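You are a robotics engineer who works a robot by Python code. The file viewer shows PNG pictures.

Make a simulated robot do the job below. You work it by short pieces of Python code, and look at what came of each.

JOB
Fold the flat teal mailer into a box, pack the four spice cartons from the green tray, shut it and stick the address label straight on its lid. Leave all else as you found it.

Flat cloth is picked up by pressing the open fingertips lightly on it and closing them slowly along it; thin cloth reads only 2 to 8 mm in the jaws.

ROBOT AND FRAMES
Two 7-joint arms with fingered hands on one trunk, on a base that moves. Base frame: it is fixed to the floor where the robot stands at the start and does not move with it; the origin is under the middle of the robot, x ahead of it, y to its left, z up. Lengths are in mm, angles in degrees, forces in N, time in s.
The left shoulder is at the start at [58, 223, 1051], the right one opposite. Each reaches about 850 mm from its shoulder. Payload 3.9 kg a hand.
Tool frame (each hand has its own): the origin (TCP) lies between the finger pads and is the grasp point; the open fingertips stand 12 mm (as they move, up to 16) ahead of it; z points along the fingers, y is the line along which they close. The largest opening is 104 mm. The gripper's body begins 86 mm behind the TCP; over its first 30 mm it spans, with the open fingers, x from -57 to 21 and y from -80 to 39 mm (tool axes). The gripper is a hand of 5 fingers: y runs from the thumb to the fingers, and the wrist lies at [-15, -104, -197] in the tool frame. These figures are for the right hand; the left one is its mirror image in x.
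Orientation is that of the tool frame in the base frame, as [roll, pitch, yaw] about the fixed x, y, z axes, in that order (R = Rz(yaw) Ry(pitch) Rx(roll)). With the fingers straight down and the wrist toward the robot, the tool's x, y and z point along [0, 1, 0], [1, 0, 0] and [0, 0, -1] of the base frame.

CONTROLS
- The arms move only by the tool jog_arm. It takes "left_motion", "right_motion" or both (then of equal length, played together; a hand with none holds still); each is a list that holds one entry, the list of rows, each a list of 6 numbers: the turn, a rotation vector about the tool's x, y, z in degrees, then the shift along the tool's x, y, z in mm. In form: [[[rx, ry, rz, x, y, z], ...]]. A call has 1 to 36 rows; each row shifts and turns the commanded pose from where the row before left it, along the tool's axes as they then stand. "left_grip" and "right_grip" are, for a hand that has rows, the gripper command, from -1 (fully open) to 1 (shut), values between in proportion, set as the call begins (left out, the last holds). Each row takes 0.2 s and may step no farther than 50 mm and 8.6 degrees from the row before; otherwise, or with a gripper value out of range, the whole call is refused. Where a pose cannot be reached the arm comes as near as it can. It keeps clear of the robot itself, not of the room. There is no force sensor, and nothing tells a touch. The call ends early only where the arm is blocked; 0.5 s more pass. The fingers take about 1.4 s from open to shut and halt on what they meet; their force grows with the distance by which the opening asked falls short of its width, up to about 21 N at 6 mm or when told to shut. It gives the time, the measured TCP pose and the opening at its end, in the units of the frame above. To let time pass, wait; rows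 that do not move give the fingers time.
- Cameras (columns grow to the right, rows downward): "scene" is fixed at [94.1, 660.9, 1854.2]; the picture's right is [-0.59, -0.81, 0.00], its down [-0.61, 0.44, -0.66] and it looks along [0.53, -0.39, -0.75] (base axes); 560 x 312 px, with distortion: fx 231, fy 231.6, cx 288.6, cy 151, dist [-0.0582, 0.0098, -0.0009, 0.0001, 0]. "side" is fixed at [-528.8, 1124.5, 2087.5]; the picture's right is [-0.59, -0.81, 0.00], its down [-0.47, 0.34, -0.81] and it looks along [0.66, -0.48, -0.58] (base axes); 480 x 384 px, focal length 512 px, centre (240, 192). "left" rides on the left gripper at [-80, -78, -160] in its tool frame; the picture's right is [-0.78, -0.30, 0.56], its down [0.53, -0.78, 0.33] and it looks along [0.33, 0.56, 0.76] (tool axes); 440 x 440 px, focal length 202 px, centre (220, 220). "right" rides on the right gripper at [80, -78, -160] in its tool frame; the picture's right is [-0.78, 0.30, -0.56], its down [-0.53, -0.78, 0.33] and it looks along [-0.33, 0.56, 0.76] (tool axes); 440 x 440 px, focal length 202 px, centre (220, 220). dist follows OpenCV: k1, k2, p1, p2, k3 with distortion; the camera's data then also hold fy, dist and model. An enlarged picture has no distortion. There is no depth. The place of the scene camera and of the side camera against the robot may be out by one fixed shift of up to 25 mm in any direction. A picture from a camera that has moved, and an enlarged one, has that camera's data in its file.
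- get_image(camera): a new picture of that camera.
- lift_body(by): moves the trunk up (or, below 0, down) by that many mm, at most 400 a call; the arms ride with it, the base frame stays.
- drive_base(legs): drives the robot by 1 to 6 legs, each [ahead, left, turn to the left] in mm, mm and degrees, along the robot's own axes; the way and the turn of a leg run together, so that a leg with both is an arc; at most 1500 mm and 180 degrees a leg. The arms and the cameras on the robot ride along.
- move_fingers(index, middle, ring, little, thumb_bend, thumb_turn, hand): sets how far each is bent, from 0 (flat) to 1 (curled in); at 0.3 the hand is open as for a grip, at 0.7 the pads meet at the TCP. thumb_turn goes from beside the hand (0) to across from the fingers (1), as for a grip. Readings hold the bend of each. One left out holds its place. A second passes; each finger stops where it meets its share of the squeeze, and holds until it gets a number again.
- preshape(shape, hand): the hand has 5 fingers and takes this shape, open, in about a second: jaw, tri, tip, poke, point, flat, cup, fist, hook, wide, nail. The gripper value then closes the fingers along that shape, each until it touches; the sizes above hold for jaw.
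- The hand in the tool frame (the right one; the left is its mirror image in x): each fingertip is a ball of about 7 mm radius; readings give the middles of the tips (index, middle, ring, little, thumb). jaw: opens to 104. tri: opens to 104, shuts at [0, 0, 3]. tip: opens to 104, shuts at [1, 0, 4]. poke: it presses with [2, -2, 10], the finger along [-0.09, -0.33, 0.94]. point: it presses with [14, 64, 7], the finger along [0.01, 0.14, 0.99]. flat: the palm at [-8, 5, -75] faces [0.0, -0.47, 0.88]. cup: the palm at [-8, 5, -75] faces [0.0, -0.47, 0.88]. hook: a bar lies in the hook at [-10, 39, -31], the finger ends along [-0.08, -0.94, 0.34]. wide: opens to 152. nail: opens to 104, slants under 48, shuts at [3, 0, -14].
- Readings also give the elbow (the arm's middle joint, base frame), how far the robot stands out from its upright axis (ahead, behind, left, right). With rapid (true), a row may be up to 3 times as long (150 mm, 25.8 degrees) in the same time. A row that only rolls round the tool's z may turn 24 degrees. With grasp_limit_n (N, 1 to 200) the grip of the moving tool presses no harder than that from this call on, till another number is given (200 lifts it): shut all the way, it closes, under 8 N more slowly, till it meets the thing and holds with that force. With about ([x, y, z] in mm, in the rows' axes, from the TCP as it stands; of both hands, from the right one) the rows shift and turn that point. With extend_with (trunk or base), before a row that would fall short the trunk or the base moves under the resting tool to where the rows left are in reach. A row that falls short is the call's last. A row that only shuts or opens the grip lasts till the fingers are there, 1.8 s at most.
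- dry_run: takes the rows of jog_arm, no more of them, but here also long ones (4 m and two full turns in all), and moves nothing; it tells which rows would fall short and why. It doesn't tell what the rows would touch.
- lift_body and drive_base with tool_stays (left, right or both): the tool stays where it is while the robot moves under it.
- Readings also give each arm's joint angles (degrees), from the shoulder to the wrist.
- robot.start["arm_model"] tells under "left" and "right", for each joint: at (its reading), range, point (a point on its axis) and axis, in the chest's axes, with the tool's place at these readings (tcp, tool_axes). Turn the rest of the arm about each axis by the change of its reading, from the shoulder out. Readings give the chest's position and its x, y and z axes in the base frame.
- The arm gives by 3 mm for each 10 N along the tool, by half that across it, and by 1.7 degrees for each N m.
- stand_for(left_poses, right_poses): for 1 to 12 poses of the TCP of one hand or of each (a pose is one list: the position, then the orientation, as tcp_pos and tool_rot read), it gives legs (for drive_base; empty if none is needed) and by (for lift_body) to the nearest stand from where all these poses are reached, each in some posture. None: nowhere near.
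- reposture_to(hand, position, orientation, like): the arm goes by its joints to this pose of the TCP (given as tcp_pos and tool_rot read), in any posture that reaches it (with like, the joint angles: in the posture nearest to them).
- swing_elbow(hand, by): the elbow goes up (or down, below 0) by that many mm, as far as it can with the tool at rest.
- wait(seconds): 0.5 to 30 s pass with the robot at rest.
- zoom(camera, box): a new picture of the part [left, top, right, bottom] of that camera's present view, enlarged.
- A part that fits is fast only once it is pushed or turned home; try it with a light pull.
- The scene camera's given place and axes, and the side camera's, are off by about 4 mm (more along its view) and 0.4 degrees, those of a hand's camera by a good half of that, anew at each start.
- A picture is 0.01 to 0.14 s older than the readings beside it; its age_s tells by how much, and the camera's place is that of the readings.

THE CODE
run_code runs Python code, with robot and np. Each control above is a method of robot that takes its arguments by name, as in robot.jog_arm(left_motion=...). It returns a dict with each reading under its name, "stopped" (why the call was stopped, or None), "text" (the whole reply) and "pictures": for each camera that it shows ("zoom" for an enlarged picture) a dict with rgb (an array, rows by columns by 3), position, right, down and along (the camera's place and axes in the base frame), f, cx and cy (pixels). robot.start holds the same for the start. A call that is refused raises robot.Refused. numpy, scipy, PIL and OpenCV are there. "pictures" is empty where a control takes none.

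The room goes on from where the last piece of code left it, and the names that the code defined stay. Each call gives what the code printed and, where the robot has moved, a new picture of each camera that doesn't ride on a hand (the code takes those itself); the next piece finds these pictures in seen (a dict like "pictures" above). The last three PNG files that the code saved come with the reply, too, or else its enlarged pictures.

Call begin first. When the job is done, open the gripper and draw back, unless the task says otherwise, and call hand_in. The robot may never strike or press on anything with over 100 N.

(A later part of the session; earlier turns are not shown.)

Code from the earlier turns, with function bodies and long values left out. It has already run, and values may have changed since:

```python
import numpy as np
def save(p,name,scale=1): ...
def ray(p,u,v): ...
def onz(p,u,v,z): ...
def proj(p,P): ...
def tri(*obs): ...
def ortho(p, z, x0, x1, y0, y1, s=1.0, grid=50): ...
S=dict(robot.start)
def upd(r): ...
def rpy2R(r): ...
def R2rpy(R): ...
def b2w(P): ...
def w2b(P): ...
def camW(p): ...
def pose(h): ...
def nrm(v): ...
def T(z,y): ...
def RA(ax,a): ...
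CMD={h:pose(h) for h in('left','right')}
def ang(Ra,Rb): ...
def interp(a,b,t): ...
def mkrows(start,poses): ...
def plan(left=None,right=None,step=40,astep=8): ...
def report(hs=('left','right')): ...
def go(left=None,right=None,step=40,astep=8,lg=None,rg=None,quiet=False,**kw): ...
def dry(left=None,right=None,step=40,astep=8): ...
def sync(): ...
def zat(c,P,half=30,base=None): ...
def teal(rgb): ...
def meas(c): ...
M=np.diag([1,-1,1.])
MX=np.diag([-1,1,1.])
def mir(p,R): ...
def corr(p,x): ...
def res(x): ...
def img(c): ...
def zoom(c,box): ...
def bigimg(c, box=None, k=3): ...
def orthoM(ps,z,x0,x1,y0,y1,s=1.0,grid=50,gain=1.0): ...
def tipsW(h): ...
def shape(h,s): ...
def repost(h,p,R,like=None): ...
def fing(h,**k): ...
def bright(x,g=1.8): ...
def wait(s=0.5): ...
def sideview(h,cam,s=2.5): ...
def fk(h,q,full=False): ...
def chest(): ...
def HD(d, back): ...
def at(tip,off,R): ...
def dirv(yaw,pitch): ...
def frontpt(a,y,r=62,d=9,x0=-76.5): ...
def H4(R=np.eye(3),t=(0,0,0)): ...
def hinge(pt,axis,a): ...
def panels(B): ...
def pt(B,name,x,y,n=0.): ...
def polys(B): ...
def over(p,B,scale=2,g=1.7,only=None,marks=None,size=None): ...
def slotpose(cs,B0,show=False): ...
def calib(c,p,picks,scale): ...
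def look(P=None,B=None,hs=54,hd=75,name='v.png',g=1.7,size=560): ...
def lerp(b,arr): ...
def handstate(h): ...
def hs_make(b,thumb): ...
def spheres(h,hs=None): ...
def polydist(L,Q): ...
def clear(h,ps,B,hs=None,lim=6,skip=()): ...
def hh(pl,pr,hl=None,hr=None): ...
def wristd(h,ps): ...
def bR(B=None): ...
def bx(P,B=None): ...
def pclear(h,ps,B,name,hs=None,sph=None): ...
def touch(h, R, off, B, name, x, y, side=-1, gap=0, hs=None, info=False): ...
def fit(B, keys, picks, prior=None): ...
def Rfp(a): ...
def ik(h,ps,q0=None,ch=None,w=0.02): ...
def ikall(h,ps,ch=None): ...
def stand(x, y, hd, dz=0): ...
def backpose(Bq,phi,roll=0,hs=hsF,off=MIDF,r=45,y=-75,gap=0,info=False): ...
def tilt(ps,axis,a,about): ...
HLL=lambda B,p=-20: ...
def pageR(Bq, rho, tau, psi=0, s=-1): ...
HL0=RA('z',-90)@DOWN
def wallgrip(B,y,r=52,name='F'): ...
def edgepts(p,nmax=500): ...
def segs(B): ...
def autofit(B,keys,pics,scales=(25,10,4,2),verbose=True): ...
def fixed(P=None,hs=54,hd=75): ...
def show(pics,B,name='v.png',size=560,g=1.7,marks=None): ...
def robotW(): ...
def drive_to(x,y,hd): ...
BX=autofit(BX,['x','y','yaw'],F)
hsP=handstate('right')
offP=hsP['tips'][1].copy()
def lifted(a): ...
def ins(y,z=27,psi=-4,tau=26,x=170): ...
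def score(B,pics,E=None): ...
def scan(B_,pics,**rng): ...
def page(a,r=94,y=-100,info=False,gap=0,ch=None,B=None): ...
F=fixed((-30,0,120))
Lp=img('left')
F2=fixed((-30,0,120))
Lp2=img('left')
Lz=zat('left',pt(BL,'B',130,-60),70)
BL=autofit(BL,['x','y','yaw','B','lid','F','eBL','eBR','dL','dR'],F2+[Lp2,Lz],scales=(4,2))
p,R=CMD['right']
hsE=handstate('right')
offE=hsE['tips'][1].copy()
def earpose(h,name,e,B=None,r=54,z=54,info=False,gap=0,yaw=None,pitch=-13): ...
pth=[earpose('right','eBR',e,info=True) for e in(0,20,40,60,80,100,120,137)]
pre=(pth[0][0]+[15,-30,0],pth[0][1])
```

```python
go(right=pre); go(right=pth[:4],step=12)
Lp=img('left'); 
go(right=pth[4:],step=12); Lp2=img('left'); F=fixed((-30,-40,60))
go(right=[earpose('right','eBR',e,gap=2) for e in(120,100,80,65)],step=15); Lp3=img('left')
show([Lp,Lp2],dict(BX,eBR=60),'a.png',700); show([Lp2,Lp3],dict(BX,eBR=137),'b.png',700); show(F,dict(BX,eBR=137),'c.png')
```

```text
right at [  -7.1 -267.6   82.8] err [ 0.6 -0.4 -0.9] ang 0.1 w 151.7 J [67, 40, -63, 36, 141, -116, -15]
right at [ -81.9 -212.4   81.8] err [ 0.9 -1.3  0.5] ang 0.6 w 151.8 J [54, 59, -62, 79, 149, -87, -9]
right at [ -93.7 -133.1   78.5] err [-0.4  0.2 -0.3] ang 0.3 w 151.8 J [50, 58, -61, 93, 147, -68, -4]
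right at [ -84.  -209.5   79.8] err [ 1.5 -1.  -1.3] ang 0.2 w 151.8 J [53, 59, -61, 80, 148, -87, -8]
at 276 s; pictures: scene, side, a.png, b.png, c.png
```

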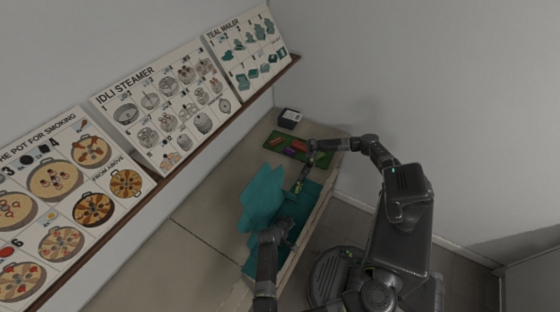

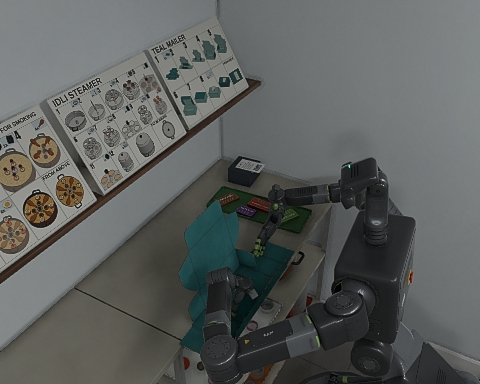

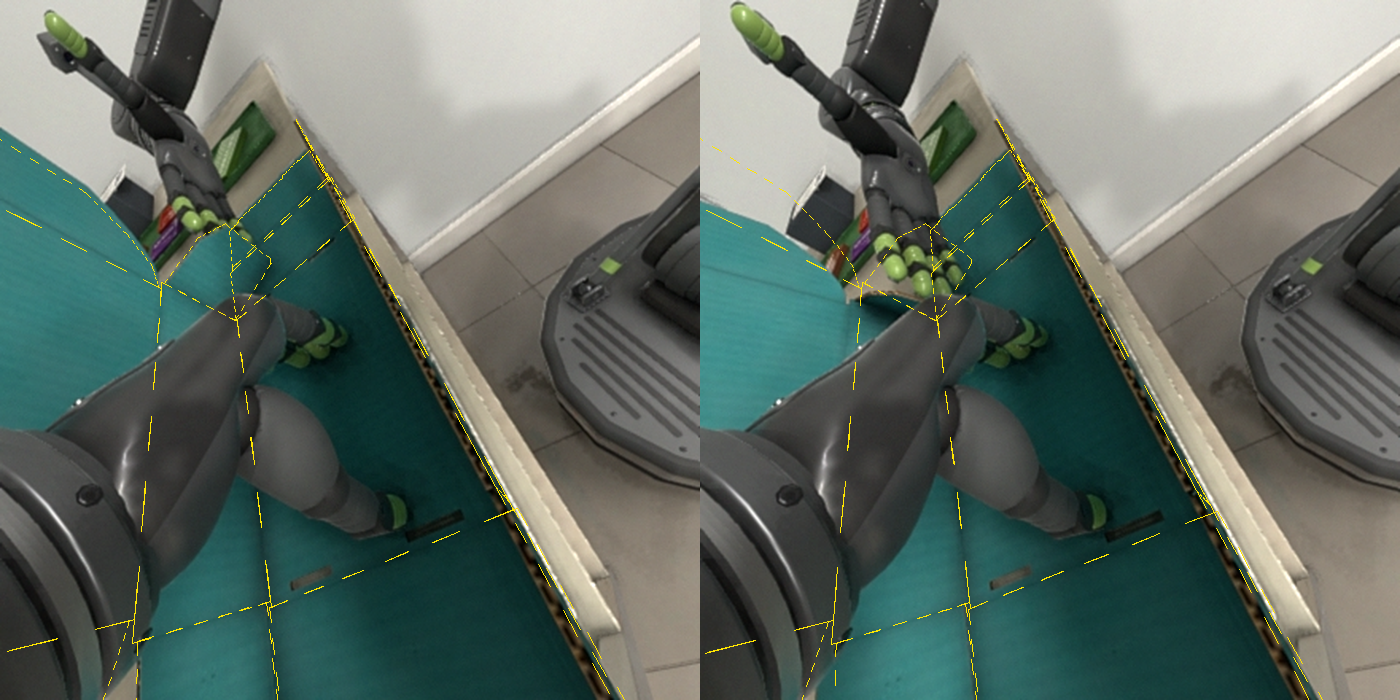

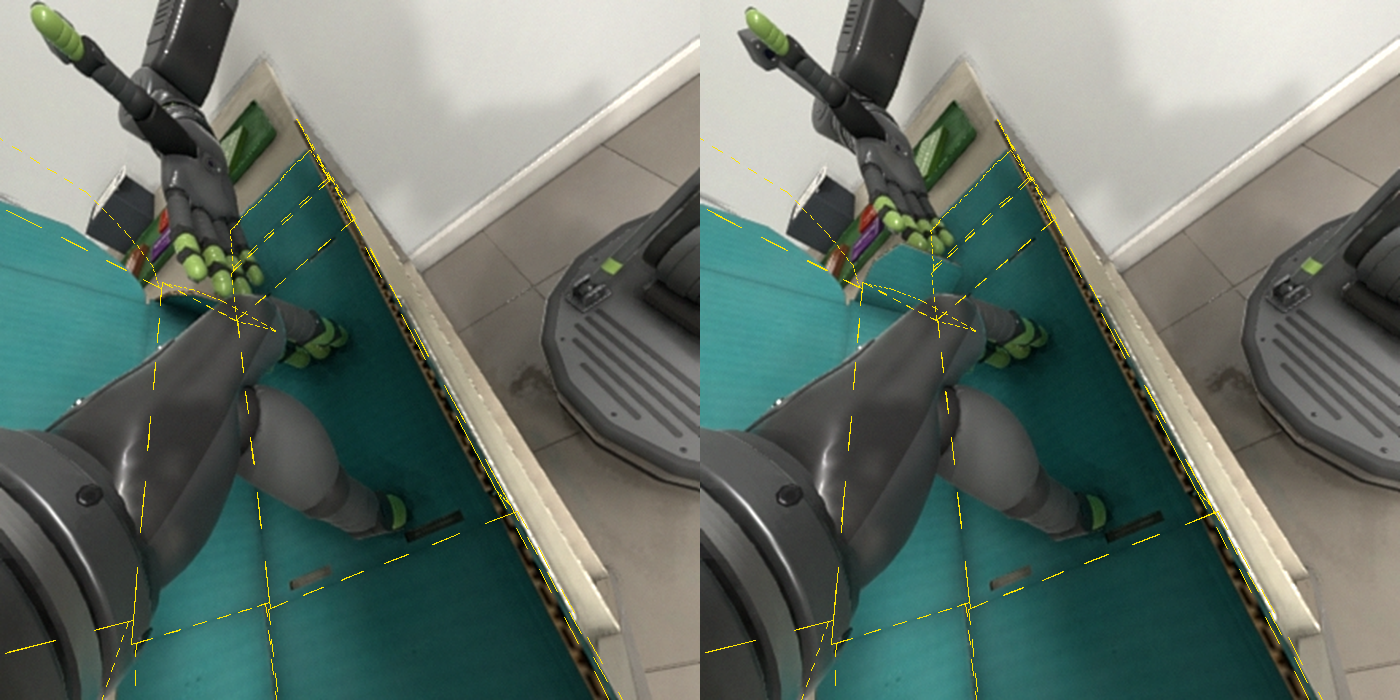

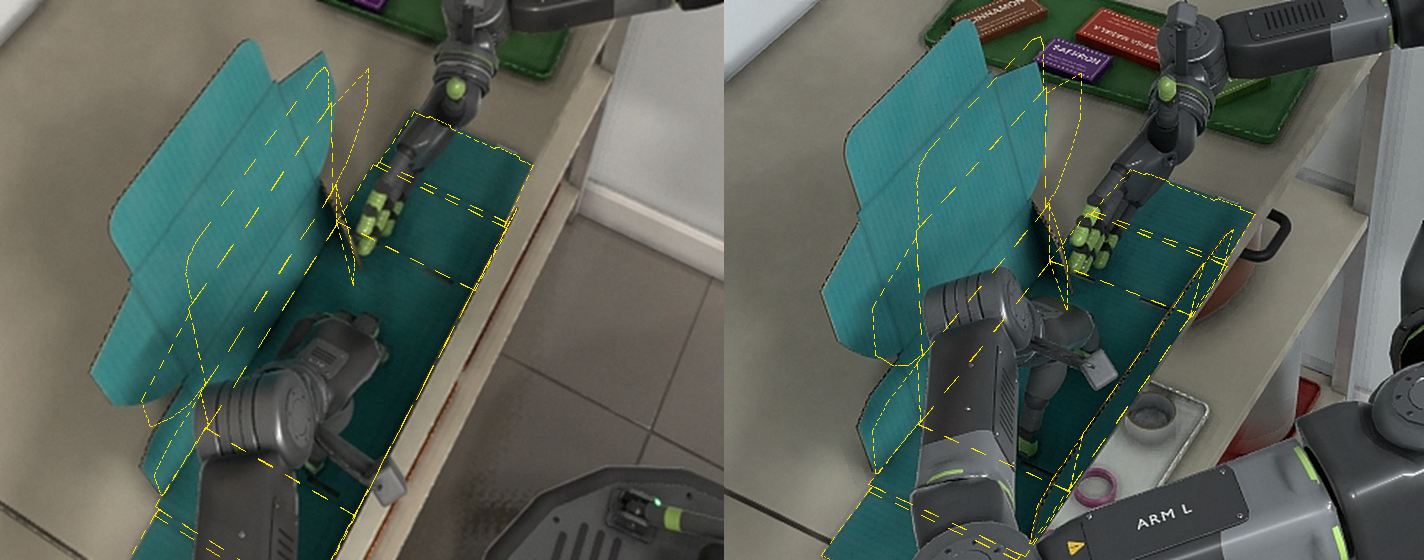

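```python
F=fixed((0,-20,100)); Lp=img('left'); Lz=zat('left',pt(BX,'B',130,-117),50)
BL=scan(BX,F+[Lp],B=range(66,92,3),lid=range(-9,5,3),eBR=range(60,110,10))
BL=autofit(BL,['x','y','yaw','B','lid','F','eBR'],F+[Lp,Lz],scales=(4,2)); show(F,BL,'b.png'); show([Lp,Lz],BL,'c.png',700)
```

```text
{'x': -45.1, 'y': 18.1, 'yaw': 0.1, 'B': 75.1, 'lid': 1.3, 'F': 83.5, 'eBR': 91.1} median 0.97 inl 0.77
at 279 s; pictures: b.png, c.png
```

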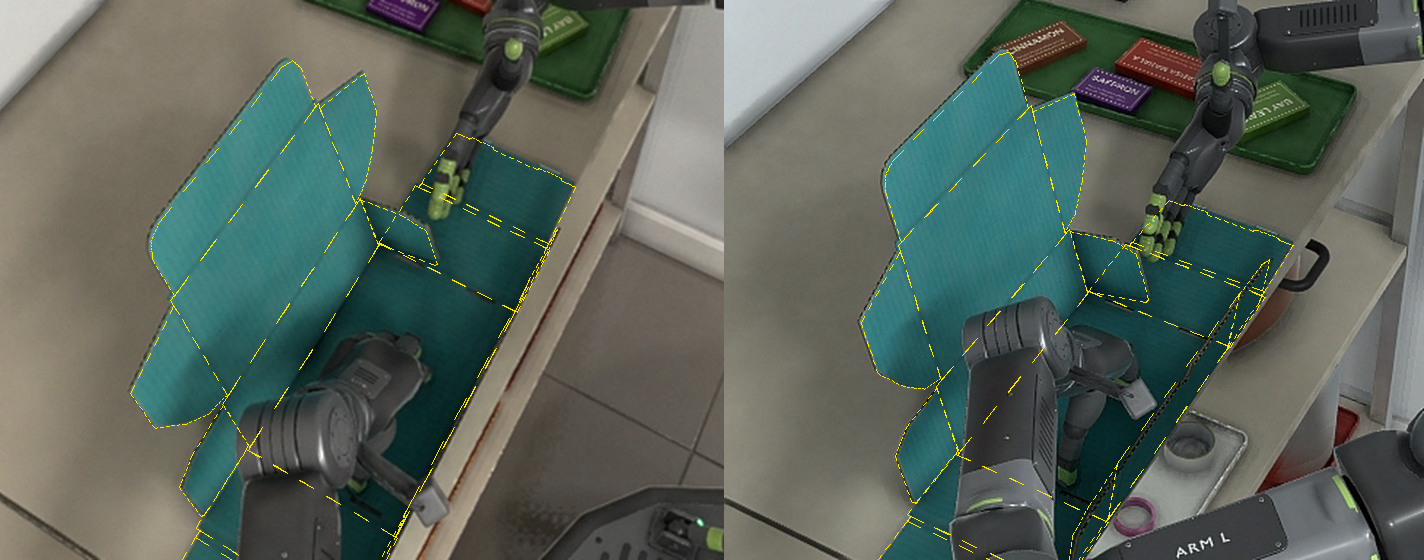

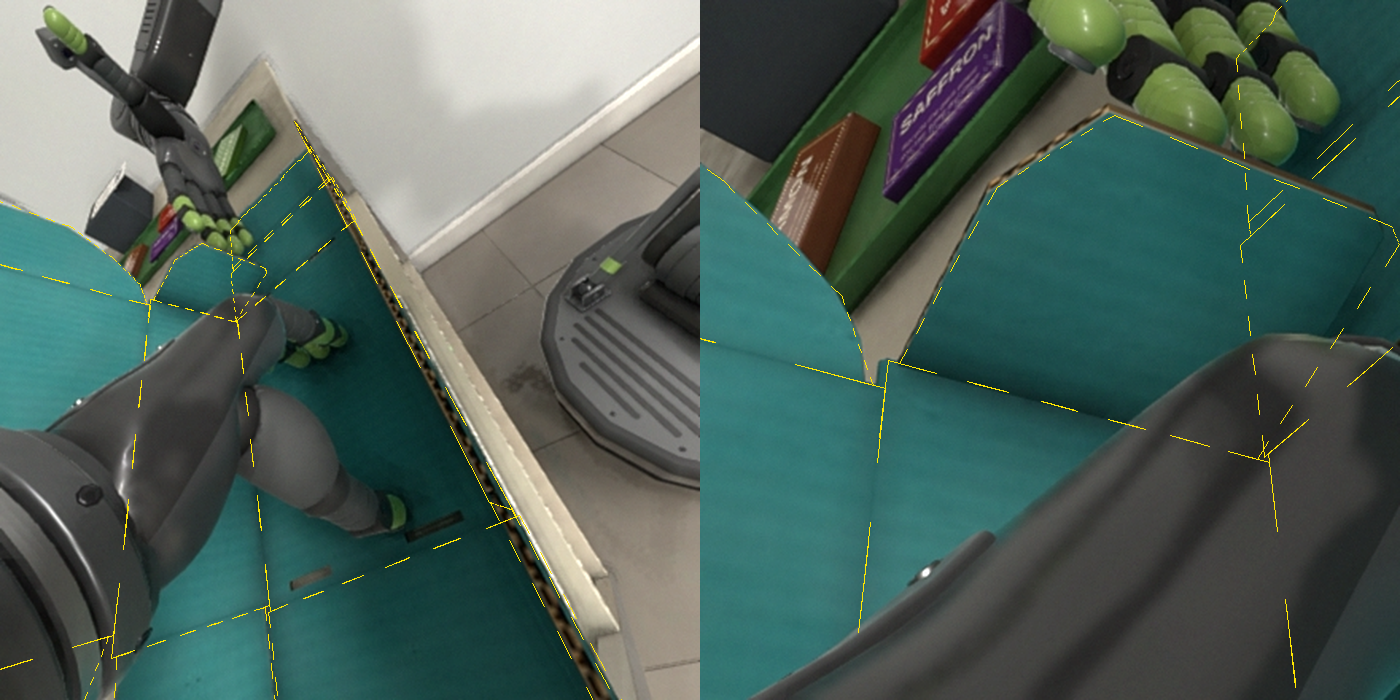

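```python
BX.update(x=-45.1,y=17.8,yaw=0.1,B=75,lid=0,eBR=92,F=82.5)
def wallpush(h,a,B=None,y=98,z=56,gap=0,yaw=98,pitch=-13,info=False):
    Bq=dict(B or BX); Bq['B']=a; s=1 if h=='left' else -1
    R=HD(dirv(yaw,pitch),[1,0,0]); off=offE.copy()
    if h=='left': R=M@R@MX; off=off*[-1,1,1]
    ps=touch(h,bR(Bq)@R,off,Bq,'B',76.5+z,s*y,hs=hsE,gap=gap)
    if info: print(a,clear(h,ps,Bq,hsE,lim=5))
    return ps
pth=[wallpush('right',a,info=True) for a in(75,83,91)]
pre=(pth[0][0]+[22,0,0],pth[0][1]); out=(pre[0]+[0,-105,0],pre[1]); cur=CMD['right']
print(dry(right=[(cur[0]+[0,-30,0],cur[1]),out,pre]+pth))
```

```text
75 {'B:index': 0.0, 'lid:index': -0.0, 'dR:index': 1.0, 'eBR:index': 5.0}
83 {'B:index': 0.0, 'lid:index': -0.0, 'dR:index': 1.0, 'B:middle': 4.0, 'B:ring': 5.0, 'eBR:index': 5.0}
91 {'B:ring': 0.0, 'B:index': 1.0, 'lid:index': 1.0, 'B:middle': 2.0, 'eBR:ring': 2.0, 'dR:index': 3.0}
every row is in reach
right fingertips at the last pose, as now bent (base frame): [[597.0, 322.0, 861.0], [596.0, 328.0, 836.0], [601.0, 315.0, 818.0], [612.0, 288.0, 801.0], [627.0, 216.0, 985.0]]
at 280 s; pictures: scene, side
```

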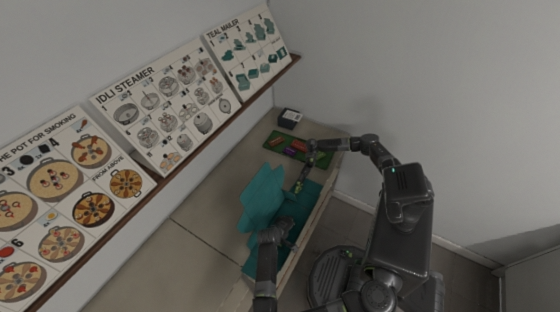

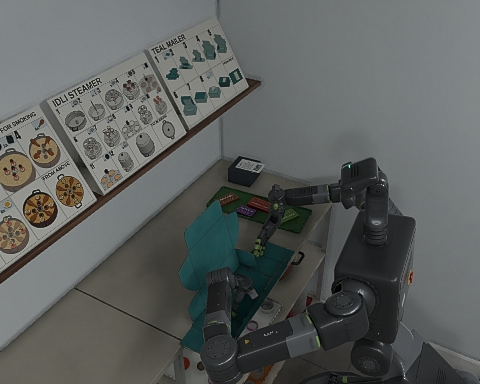

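```python
go(right=[(cur[0]+[0,-30,0],cur[1]),out,pre],step=30); go(right=pth,step=8)
Lp=img('left'); Lz=zat('left',pt(BX,'B',130,-117),50); F=fixed((0,-20,100))
BL=scan(BX,F+[Lp],B=range(80,98,2),lid=range(-6,7,3)); BL=autofit(BL,['x','y','yaw','B','lid','eBR'],F+[Lp,Lz],scales=(4,2))
go(right=pre,step=8); wait(2)
Lp=img('left'); Lz=zat('left',pt(BX,'B',130,-117),50); F=fixed((0,-20,100))
BL=scan(BX,F+[Lp],B=range(72,98,2),lid=range(-6,7,3)); BL=autofit(BL,['x','y','yaw','B','lid','eBR'],F+[Lp,Lz],scales=(4,2)); show(F,BL,'b.png'); show([Lp,Lz],BL,'c.png',700)
```

```text
right at [  11.7 -157.7   79.6] err [ 0.6 -1.7 -0.2] ang 0.1 w 151.7 J [64, 38, -62, 52, 143, -95, -7]
right at [ -30.4 -157.8   86.1] err [ 0.7 -1.8  0.3] ang 0.2 w 152.0 J [60, 47, -63, 69, 146, -87, -5]
{'x': -44.0, 'y': 17.8, 'yaw': 0.5, 'B': 93.0, 'lid': -0.1, 'eBR': 88.0} median 0.98 inl 0.75
right at [  11.5 -157.7   79.3] err [ 0.4 -1.7 -0.5] ang 0.2 w 151.6 J [65, 38, -63, 52, 144, -95, -7]
{'x': -44.2, 'y': 18.9, 'yaw': 0.4, 'B': 91.6, 'lid': -0.2, 'eBR': 89.7} median 0.96 inl 0.76
at 293 s; pictures: scene, side, b.png, c.png
```

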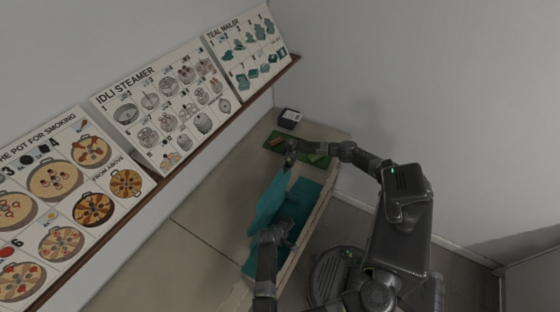

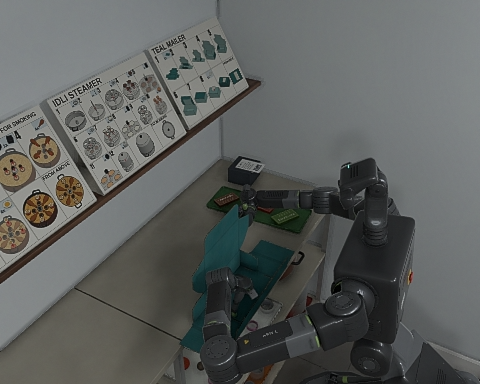

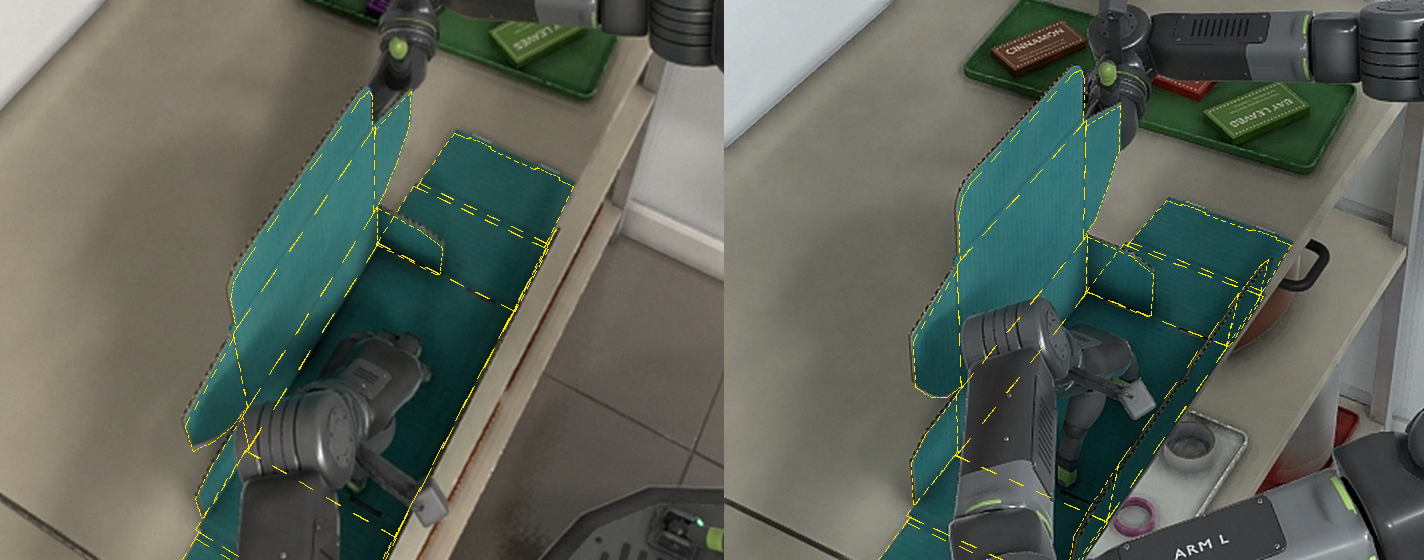

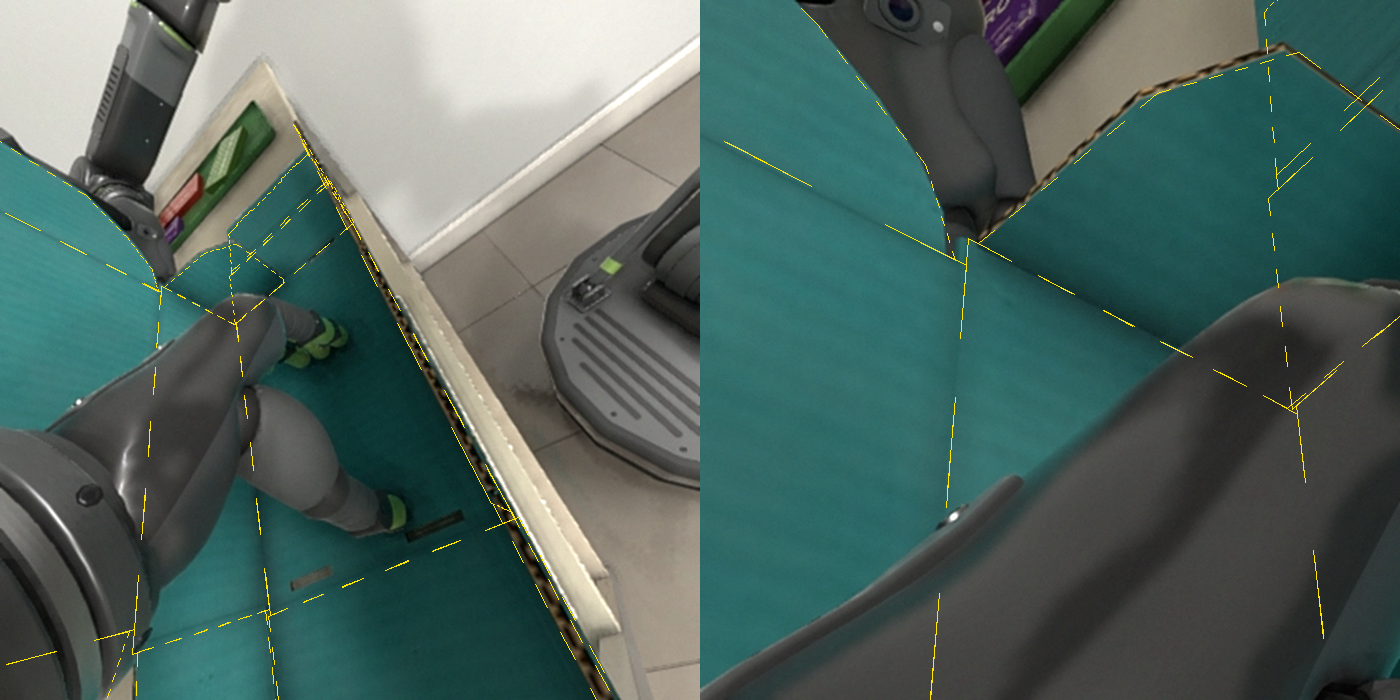

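```python
BX.update(x=-44.6,y=18,yaw=0.3,B=91.5,lid=0,eBR=90,F=82)
go(right=[out,(out[0]+[-40,0,60],out[1])],step=30)
HT=RA('y',-4)@HL0
print(clear('left',(bx([13,45,13]),bR()@HT),dict(BX,F=142),lim=12,skip=['base']))
def Rfp(a): return HD(dirv(50,-12-max(0,a-70)*0.3),[0,0,1])
ringE=hsE['tips'][2]
pth=[touch('right',Rfp(a),ringE,dict(BX,F=a),'F',-76.5-60,-45,info=True,hs=hsE) for a in (78,90,100,110,120,130,141)]
pre=(pth[0][0]+[-20,-10,0],pth[0][1]); mid=(pre[0]+[0,-140,110],pre[1])
print(hh((bx([13,45,13]),bR()@HT),pth[-1]))
print(dry(right=[mid,(pre[0]+[0,0,70],pre[1]),pre]+pth,step=50)); print(ikall('right',pre),ikall('right',pth[-1]))
```

```text
right at [ -29.7 -262.8  139.2] err [-0.8 -1.8 -0.6] ang 0.3 w 151.6 J [65, 55, -61, 63, 150, -102, -4]
{'table:index': 2.0, 'table:middle': 3.0, 'table:thumb': 4.0, 'dL:wrist': 6.0, 'F:thumb': 7.0, 'table:ring': 8.0, 'lid:palm': 9.0, 'eFL:thumb': 11.0, 'F:indexP': 12.0}
F 78 n 10.2 little [-139.   -78.5   -8.3] {}
F 90 n 9.8 little [-140.9  -78.4   -8.4] {}
F 100 n 9.0 little [-142.4  -78.2   -8.4] {}
F 110 n 8.4 ring [-136.5  -45.    -8.4] {}
F 120 n 8.4 ring [-136.5  -45.    -8.4] {}
F 130 n 8.4 ring [-136.5  -45.    -8.4] {}
F 141 n 8.4 ring [-136.5  -45.    -8.4] {}
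(39, 'indexP', 'middle')
right hand would fall short: row 10, 11, 12, 13, 14, 15 (row 10: joint 4 at its end (1 is at the shoulder); short by 11.0 mm and 4.0 degrees; the last pose is in reach with the trunk moved by 50.0 mm; with extend_with the robot looks for a place from which the rows are in reach)
right fingertips at the last pose, as now bent (base frame): [[421.0, 336.0, 827.0], [446.0, 340.0, 823.0], [465.0, 325.0, 826.0], [480.0, 298.0, 836.0], [294.0, 237.0, 870.0]]
[] []
at 298 s; pictures: scene, side
```

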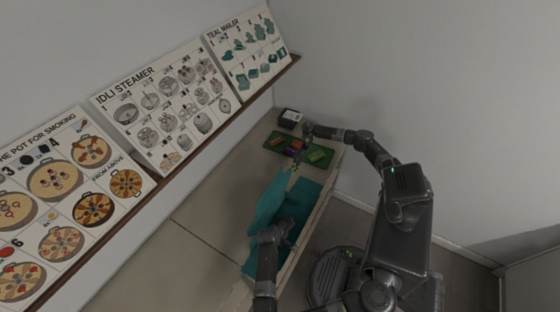

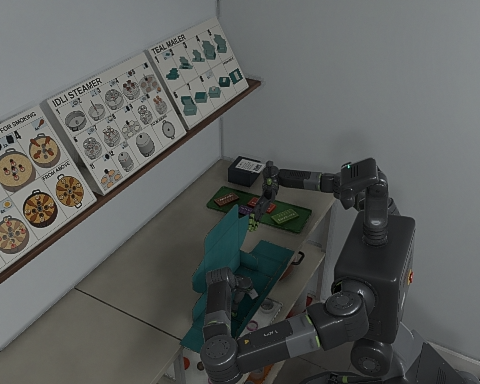

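```python
go(left=(bx([-24,45,120]),bR()@HL0),step=30)
drive_to(-532,-10,2); upd(robot.lift_body(by=30)); sync()
F=fixed((0,0,100)); BX=autofit(BX,['x','y','yaw','B','F'],F,scales=(4,2))
print(dry(right=[mid,(pre[0]+[0,0,70],pre[1]),pre]+pth,step=50)); print(ikall('right',pre),ikall('right',pth[-1]))
print(dry(left=[(bx([5,45,120]),bR()@HT),(bx([13,45,10]),bR()@HT)]))
```

```text
left at [-69.2  64.9 120.1] err [-0.4  2.1  0.1] ang 0.4 w 103.5 J [91, 41, -80, 110, 105, -64, -30]
robot [-534.5  -10.8    1.7]
{'x': -47.7, 'y': 16.5, 'yaw': 0.6, 'B': 90.6, 'F': 83.4} median 0.65 inl 0.88
right hand would fall short: row 12, 13, 14, 15 (row 12: joint 4 at its end (1 is at the shoulder); short by 7.0 mm and 4.0 degrees; another posture of the arm reaches the last pose; with extend_with the robot looks for a place from which the rows are in reach)
right fingertips at the last pose, as now bent (base frame): [[419.0, 336.0, 826.0], [444.0, 340.0, 823.0], [463.0, 325.0, 826.0], [478.0, 298.0, 836.0], [293.0, 237.0, 868.0]]
[([9, 58, -54, 140, 1, -33, 38], [-457, -502, 155]), ([-7, 49, -35, 140, -162, 35, -167], [-512, -472, 117]), ([58, 62, -109, 140, 152, 39, -99], [-350, -508, 232])] [([42, 49, -62, 131, 38, -60, 26], [-340, -464, 163]), ([64, 53, -87, 131, -145, 50, -139], [-301, -477, 231])]
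every row is in reach
left fingertips at the last pose, as now bent (base frame): [[486.0, 371.0, 787.0], [502.0, 377.0, 787.0], [517.0, 383.0, 792.0], [529.0, 392.0, 813.0], [442.0, 479.0, 788.0]]
at 304 s; pictures: scene, side, 523_zoom.png, 525_zoom.png
```

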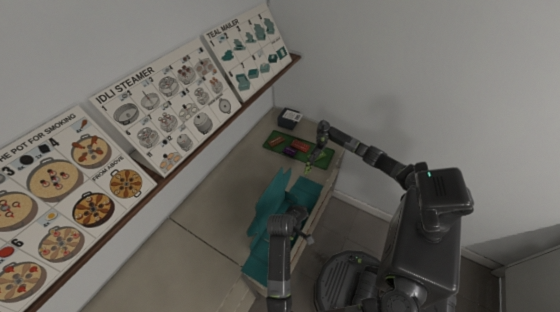

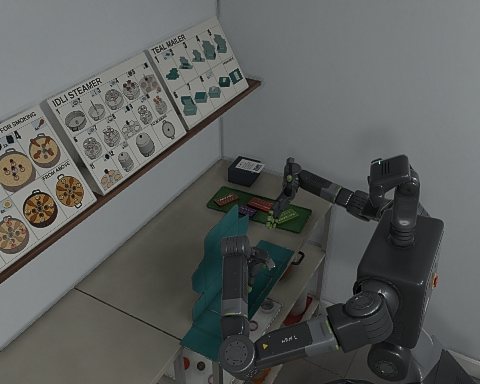

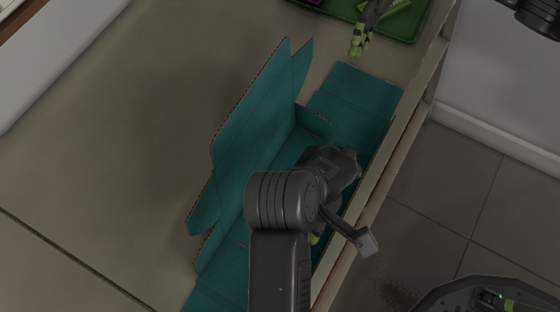

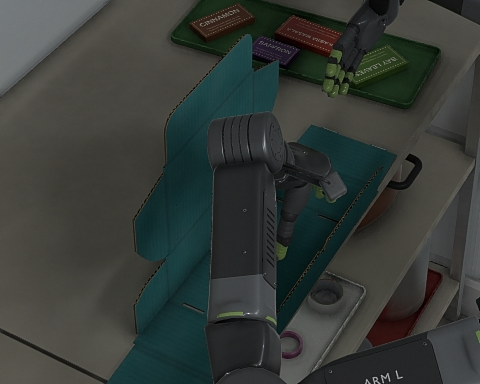

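```python
def Rfp(a): return HD(dirv(58,-12-max(0,a-70)*0.3),[0,0,1])
pth=[touch('right',Rfp(a),ringE,dict(BX,F=a),'F',-76.5-60,-35,info=True,hs=hsE) for a in (78,90,100,110,120,130,141)]
pre=(pth[0][0]+[-14,-10,0],pth[0][1]); mid=(pre[0]+[0,-200,60],pre[1])
for t in np.linspace(0,1,8): print(clear('right',interp(CMD['right'],mid,t),BX,lim=10),clear('right',interp(mid,pre,t),BX,lim=10))
print(dry(right=[mid,pre]+pth,step=50))
```

```text
F 78 n 14.6 little [-138.1  -68.1   -8.3] {}
F 90 n 14.3 little [-140.9  -67.9   -8.3] {}
F 100 n 13.3 little [-143.2  -67.7   -8.3] {}
F 110 n 11.8 little [-145.2  -67.4   -8.3] {}
F 120 n 9.8 little [-146.8  -67.    -8.4] {}
F 130 n 8.4 ring [-136.5  -35.    -8.4] {}
F 141 n 8.4 ring [-136.5  -35.    -8.4] {}
{} {}
{} {}
{} {}
{} {}
{} {}
{} {}
{} {}
{} {}
every row is in reach
right fingertips at the last pose, as now bent (base frame): [[412.0, 336.0, 827.0], [436.0, 344.0, 823.0], [457.0, 332.0, 826.0], [476.0, 307.0, 836.0], [300.0, 221.0, 869.0]]
at 304 s; pictures: scene, side
```

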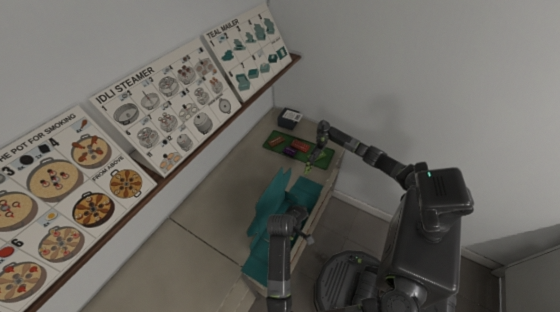

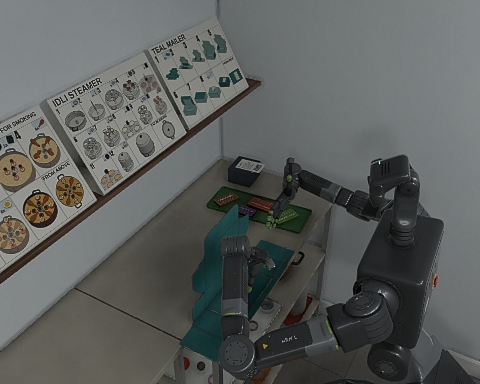

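```python
go(left=[(bx([0,45,110]),bR()@HT),(bx([13,45,28]),bR()@HT)],right=[mid,pre],step=35)
go(left=(bx([13,45,7.5]),bR()@HT),step=8)
go(right=pth,step=12); Lp=img('left'); F=fixed((-30,0,60))
go(right=[pth[4],pth[2],pth[0],pre],step=15); Lp2=img('left'); F2=fixed((-30,0,60))
BL=scan(BX,[Lp],F=range(126,146,2),x=range(-50,-36,2),yaw=range(-1,4)); BL=autofit(BL,['x','y','yaw','F'],F+[Lp],scales=(4,2))
BM=scan(BL,[Lp2],F=range(80,104,2),B=range(80,94,2)); BM=autofit(BM,['x','y','yaw','F','B'],F2+[Lp2],scales=(4,2))
save(np.hstack([over(Lp,BL,size=700),over(Lp2,BM,size=700)]),'a.png'); show(F2,BM)
```

```text
left at [-35.5  61.5  28.6] err [-0.3 -0.1  0.6] ang 0.4 w 103.4 J [62, 29, -60, 87, 84, -70, -48]
right at [-233.5  -81.4   -6.7] err [ 0.4 -2.4 -2.4] ang 0.5 w 151.6 J [-17, 24, -9, 136, 54, -55, -38]
left at [-34.3  61.1  12. ] err [ 0.8 -0.6  4.5] ang 0.8 w 102.9 J [60, 29, -60, 85, 84, -69, -50]
right at [-161.7  -83.9   13.3] err [-1.6 -2.1  0.2] ang 1.0 w 151.6 J [12, 20, -18, 128, 43, -85, -19]
right at [-236.8  -79.2   -5.7] err [-3.  -0.1 -1.4] ang 0.4 w 151.6 J [-18, 24, -10, 136, 53, -55, -37]
{'x': -38.8, 'y': 15.8, 'yaw': 1.6, 'F': 130.1} median 1.64 inl 0.57
{'x': -40.5, 'y': 15.7, 'yaw': 1.6, 'F': 91.4, 'B': 88.8} median 1.18 inl 0.68
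at 316 s; pictures: scene, side, a.png, v.png
```

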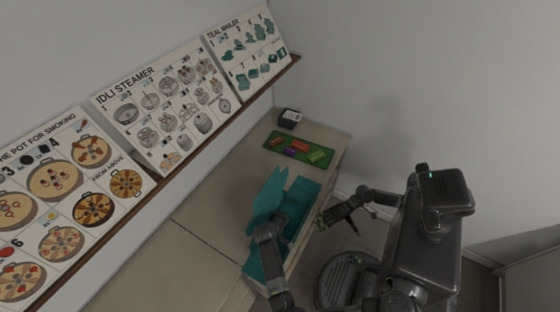

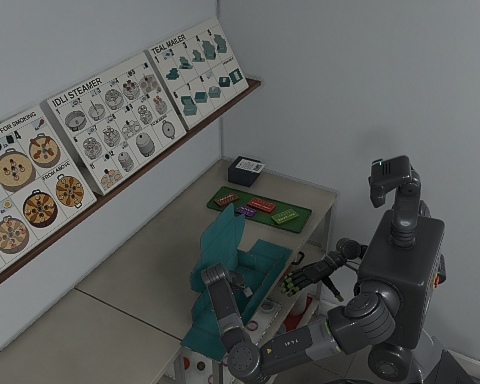

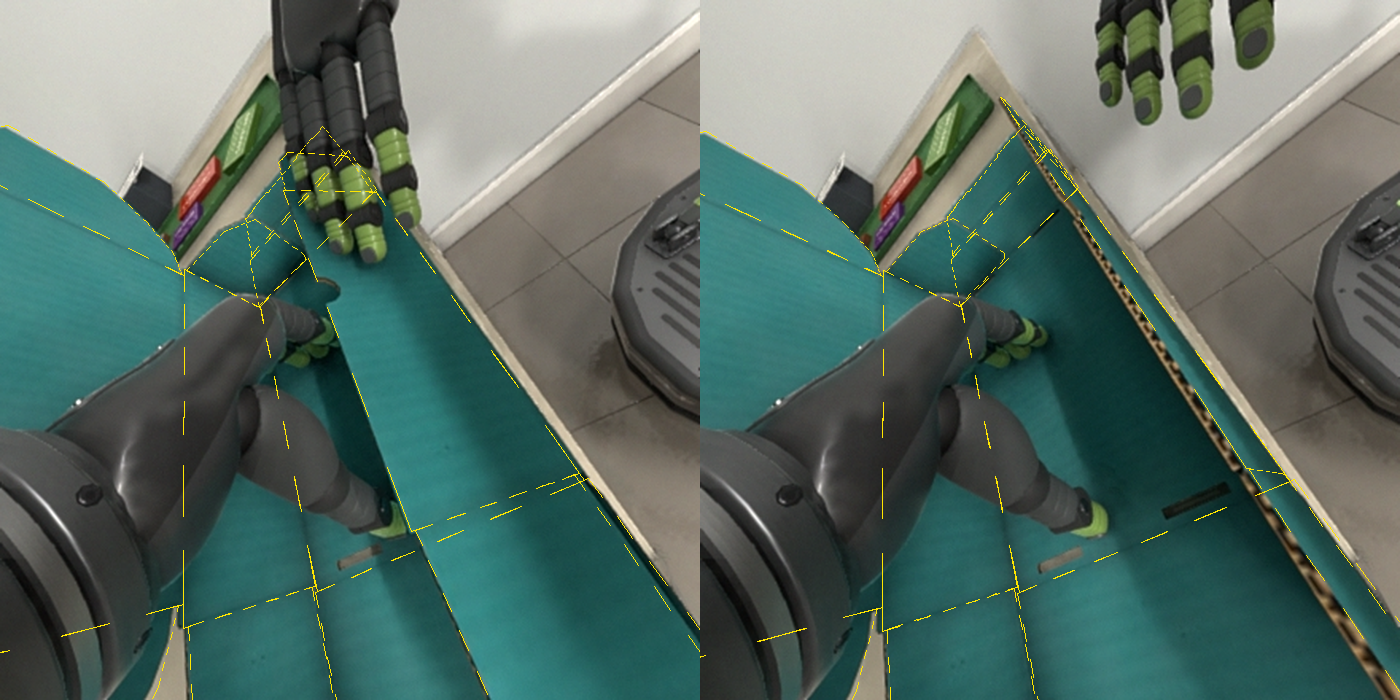

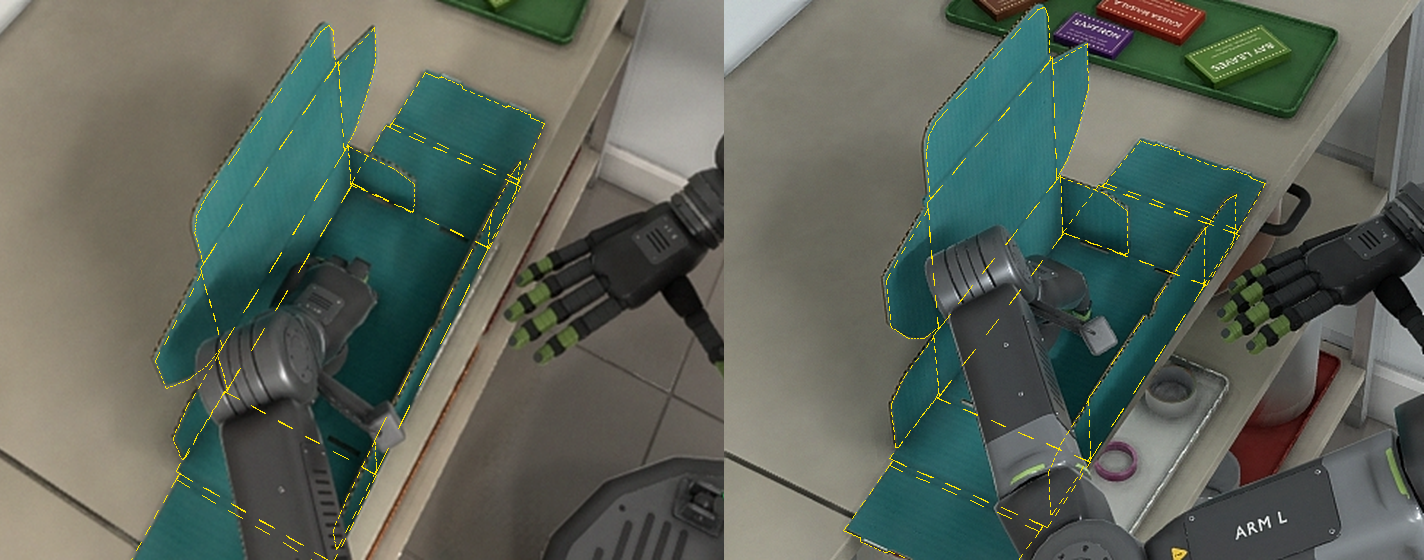

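```python
BX.update(x=-40.5,y=15.7,yaw=1.6,F=91,B=89)
pth=[earpose('right','eFR',e,info=True) for e in(0,20,40,60,80,100,120,138)]
pre=(pth[0][0]+[-22,-12,0],pth[0][1]); cur=CMD['right']; mid=(cur[0]+[0,-140,30],cur[1])
print(hh(pose('left'),pth[-1]))
for t in np.linspace(0,1,8): print(clear('right',interp(cur,mid,t),BX,lim=10),clear('right',interp(mid,pre,t),BX,lim=10))
print(dry(right=[mid,pre]+pth))
```

```text
0 (np.str_('middle'), array([-128.5, -171.5,   -8.4])) {} [-233.5 -401.3  111.4]
20 (np.str_('middle'), array([-128.5, -171.5,   -8.4])) {} [-188.6 -410.9  110.9]
40 (np.str_('middle'), array([-128.5, -171.5,   -8.4])) {} [-144.2 -411.3  110.4]
60 (np.str_('middle'), array([-128.5, -171.5,   -8.4])) {'SR:little': 6.0} [-102.8 -403.4  110. ]
80 (np.str_('middle'), array([-128.5, -171.5,   -8.4])) {'SR:little': 6.0} [ -76.7 -388.2  109.8]
100 (np.str_('middle'), array([-128.5, -171.5,   -8.4])) {'SR:little': 6.0} [ -56.8 -369.8  109.7]
120 (np.str_('middle'), array([-128.5, -171.5,   -8.4])) {} [ -43.5 -350.7  109.6]
138 (np.str_('middle'), array([-128.5, -171.5,   -8.4])) {} [ -36.9 -334.6  109.7]
(66, 'middleP', 'middle')
{} {}
{} {}
{} {}
{} {}
{} {}
{} {}
{} {}
{} {}
every row is in reach
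right fingertips at the last pose, as now bent (base frame): [[488.0, 286.0, 856.0], [487.0, 292.0, 831.0], [492.0, 278.0, 812.0], [503.0, 251.0, 796.0], [513.0, 178.0, 980.0]]
at 316 s; pictures: scene, side
```

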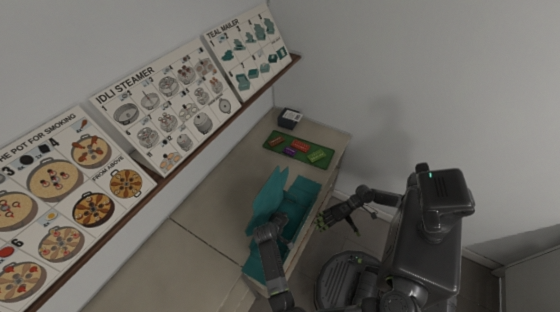

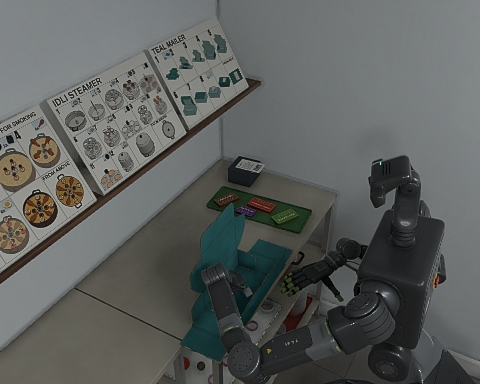

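```python
go(right=[mid,pre],step=35); go(right=pth[:4],step=12); print(b2w(S['right_elbow']))
go(right=pth[4:],step=12); Lp=img('left')
go(right=[earpose('right','eFR',e,gap=2) for e in(120,100,80,65)],step=15); Lp2=img('left'); F=fixed((-30,-20,60)); Lz=zat('left',pt(BX,'base',-30,-117),70)
BL=scan(BX,[Lp2,Lz],F=range(70,96,3),eFR=range(70,110,5)); BL=autofit(BL,['x','y','yaw','F','B','eFR','eBR'],F+[Lp2,Lz],scales=(4,2))
save(np.hstack([over(Lp,dict(BL,eFR=130),size=700),over(Lz,BL,size=700)]),'a.png'); show(F,BL)
```

```text
right at [-246.5 -195.1   66.9] err [-0.7 -1.  -2.8] ang 0.3 w 151.6 J [-19, 46, 9, 114, 120, -65, 2]
right at [-162.1 -190.9   73.3] err [-1.5 -0.4 -1.9] ang 0.2 w 151.6 J [19, 43, -14, 88, 121, -86, 5]
[-406.3 -446.7  109.1]
right at [-147.4 -142.9   78.2] err [-1.6 -0.9 -1.6] ang 0.6 w 151.9 J [34, 33, -25, 77, 118, -97, 6]
right at [-160.8 -193.4   75.1] err [-3.2 -3.5 -0.4] ang 0.5 w 151.9 J [20, 43, -15, 87, 122, -87, 4]
{'x': -13.4, 'y': 32.9, 'yaw': 14.4, 'F': 93.0, 'B': 86.5, 'eFR': 7.5, 'eBR': 319.1} median 1.09 inl 0.71
at 328 s; pictures: scene, side, a.png, v.png
```

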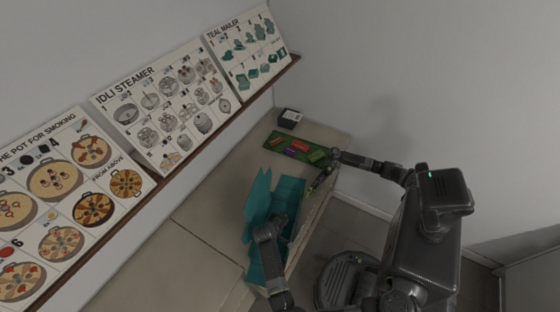

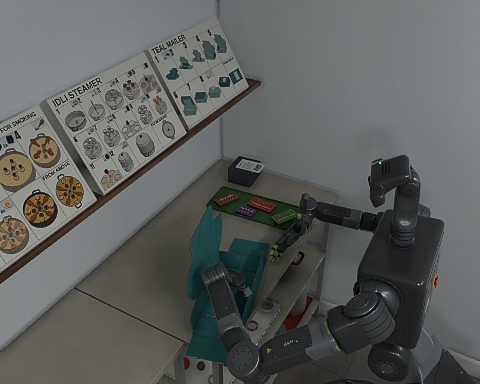

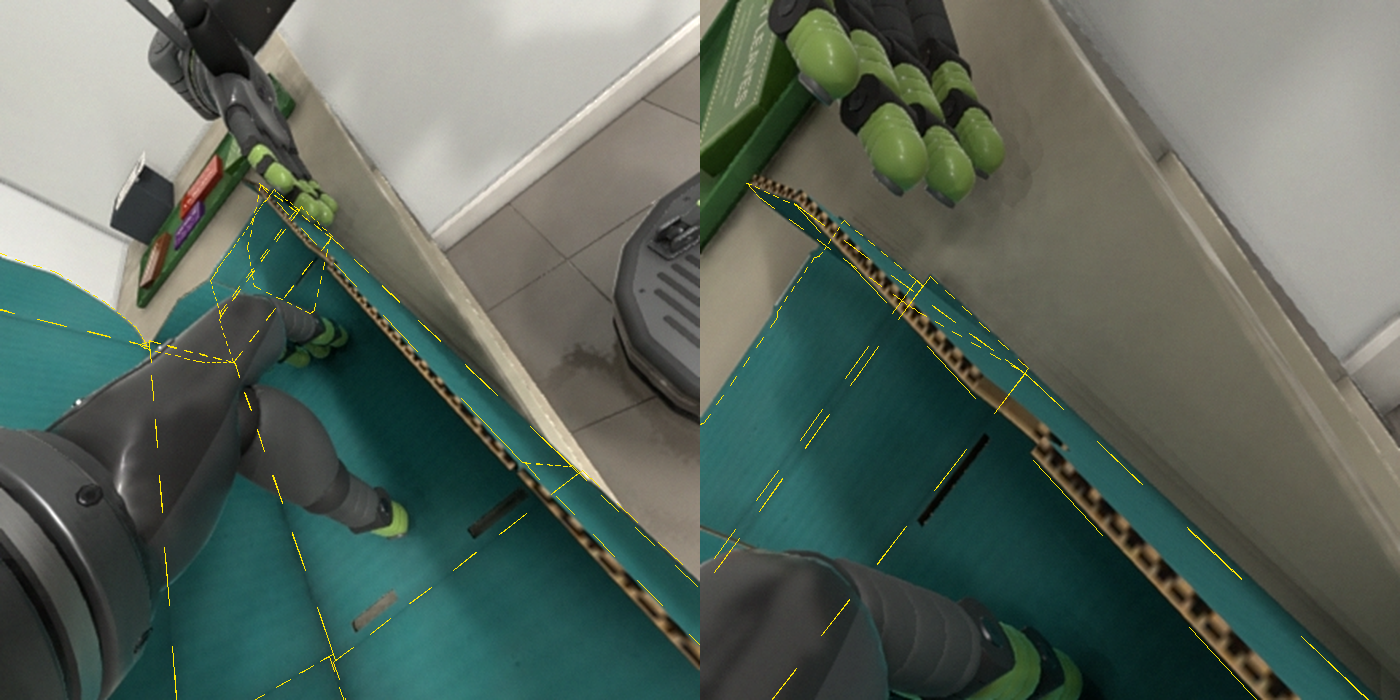

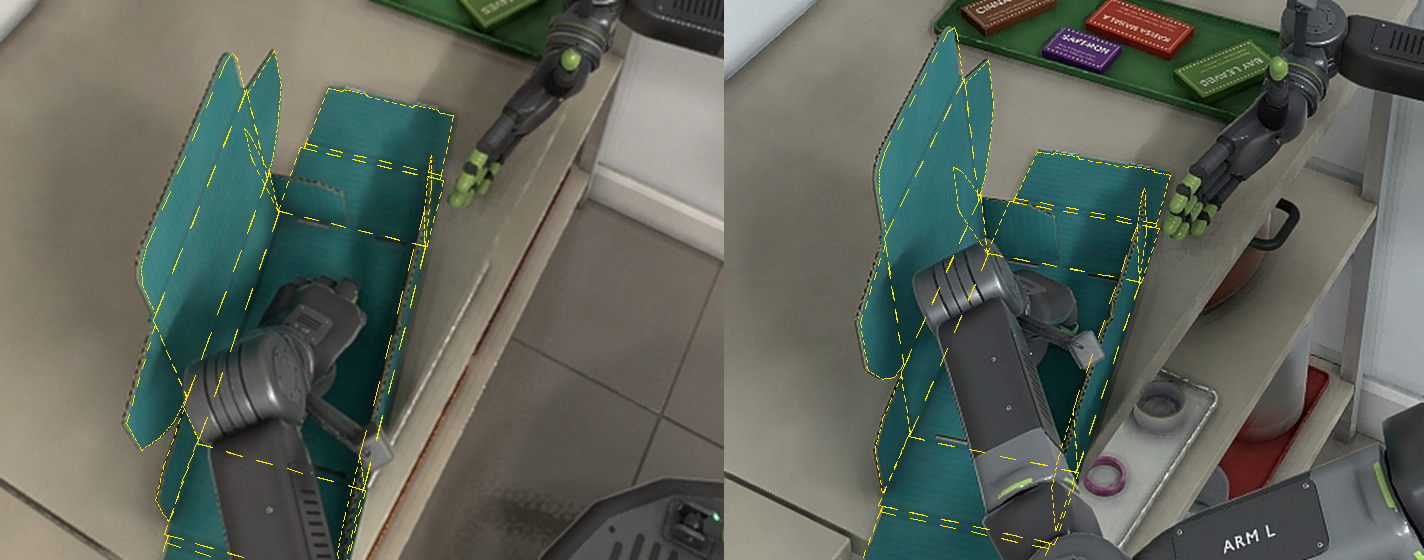

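```python
BX.update(x=-13.4,y=32.9,yaw=14.4,F=92,B=87,eFR=7,eBR=90)
p,R=CMD['right']; go(right=(p+[-50,-60,40],R),step=30)
p,R=CMD['left']; go(left=[(p+[0,0,25],R),(p+[-12,0,125],R)],step=25)
F=fixed((-10,20,80)); Lp=img('left'); BX=autofit(BX,['x','y','yaw','F','B'],F+[Lp],scales=(6,3,2)); 
g=wallgrip(BX,25,r=50); up=(g[0]+[0,0,80],g[1])
for t in np.linspace(0,1,6): print(clear('left',interp(CMD['left'],up,t),BX,lim=10))
print(dry(left=[up,g])); show(F,BX)
```

```text
right at [-209.6 -251.8  114.9] err [-1.9 -1.9 -0.6] ang 0.3 w 151.9 J [8, 54, -4, 95, 130, -89, 4]
left at [-45.9  61.5 132.1] err [ 1.3 -0.1 -0.4] ang 0.3 w 98.9 J [70, 31, -56, 94, 89, -79, -38]
{'x': -15.6, 'y': 33.7, 'yaw': 14.6, 'F': 93.6, 'B': 86.1} median 0.97 inl 0.74
{}
{}
{}
{}
{}
{}
every row is in reach
left fingertips at the last pose, as now bent (base frame): [[472.0, 413.0, 826.0], [462.0, 427.0, 825.0], [453.0, 440.0, 829.0], [442.0, 451.0, 848.0], [378.0, 344.0, 834.0]]
at 334 s; pictures: scene, side, v.png
```

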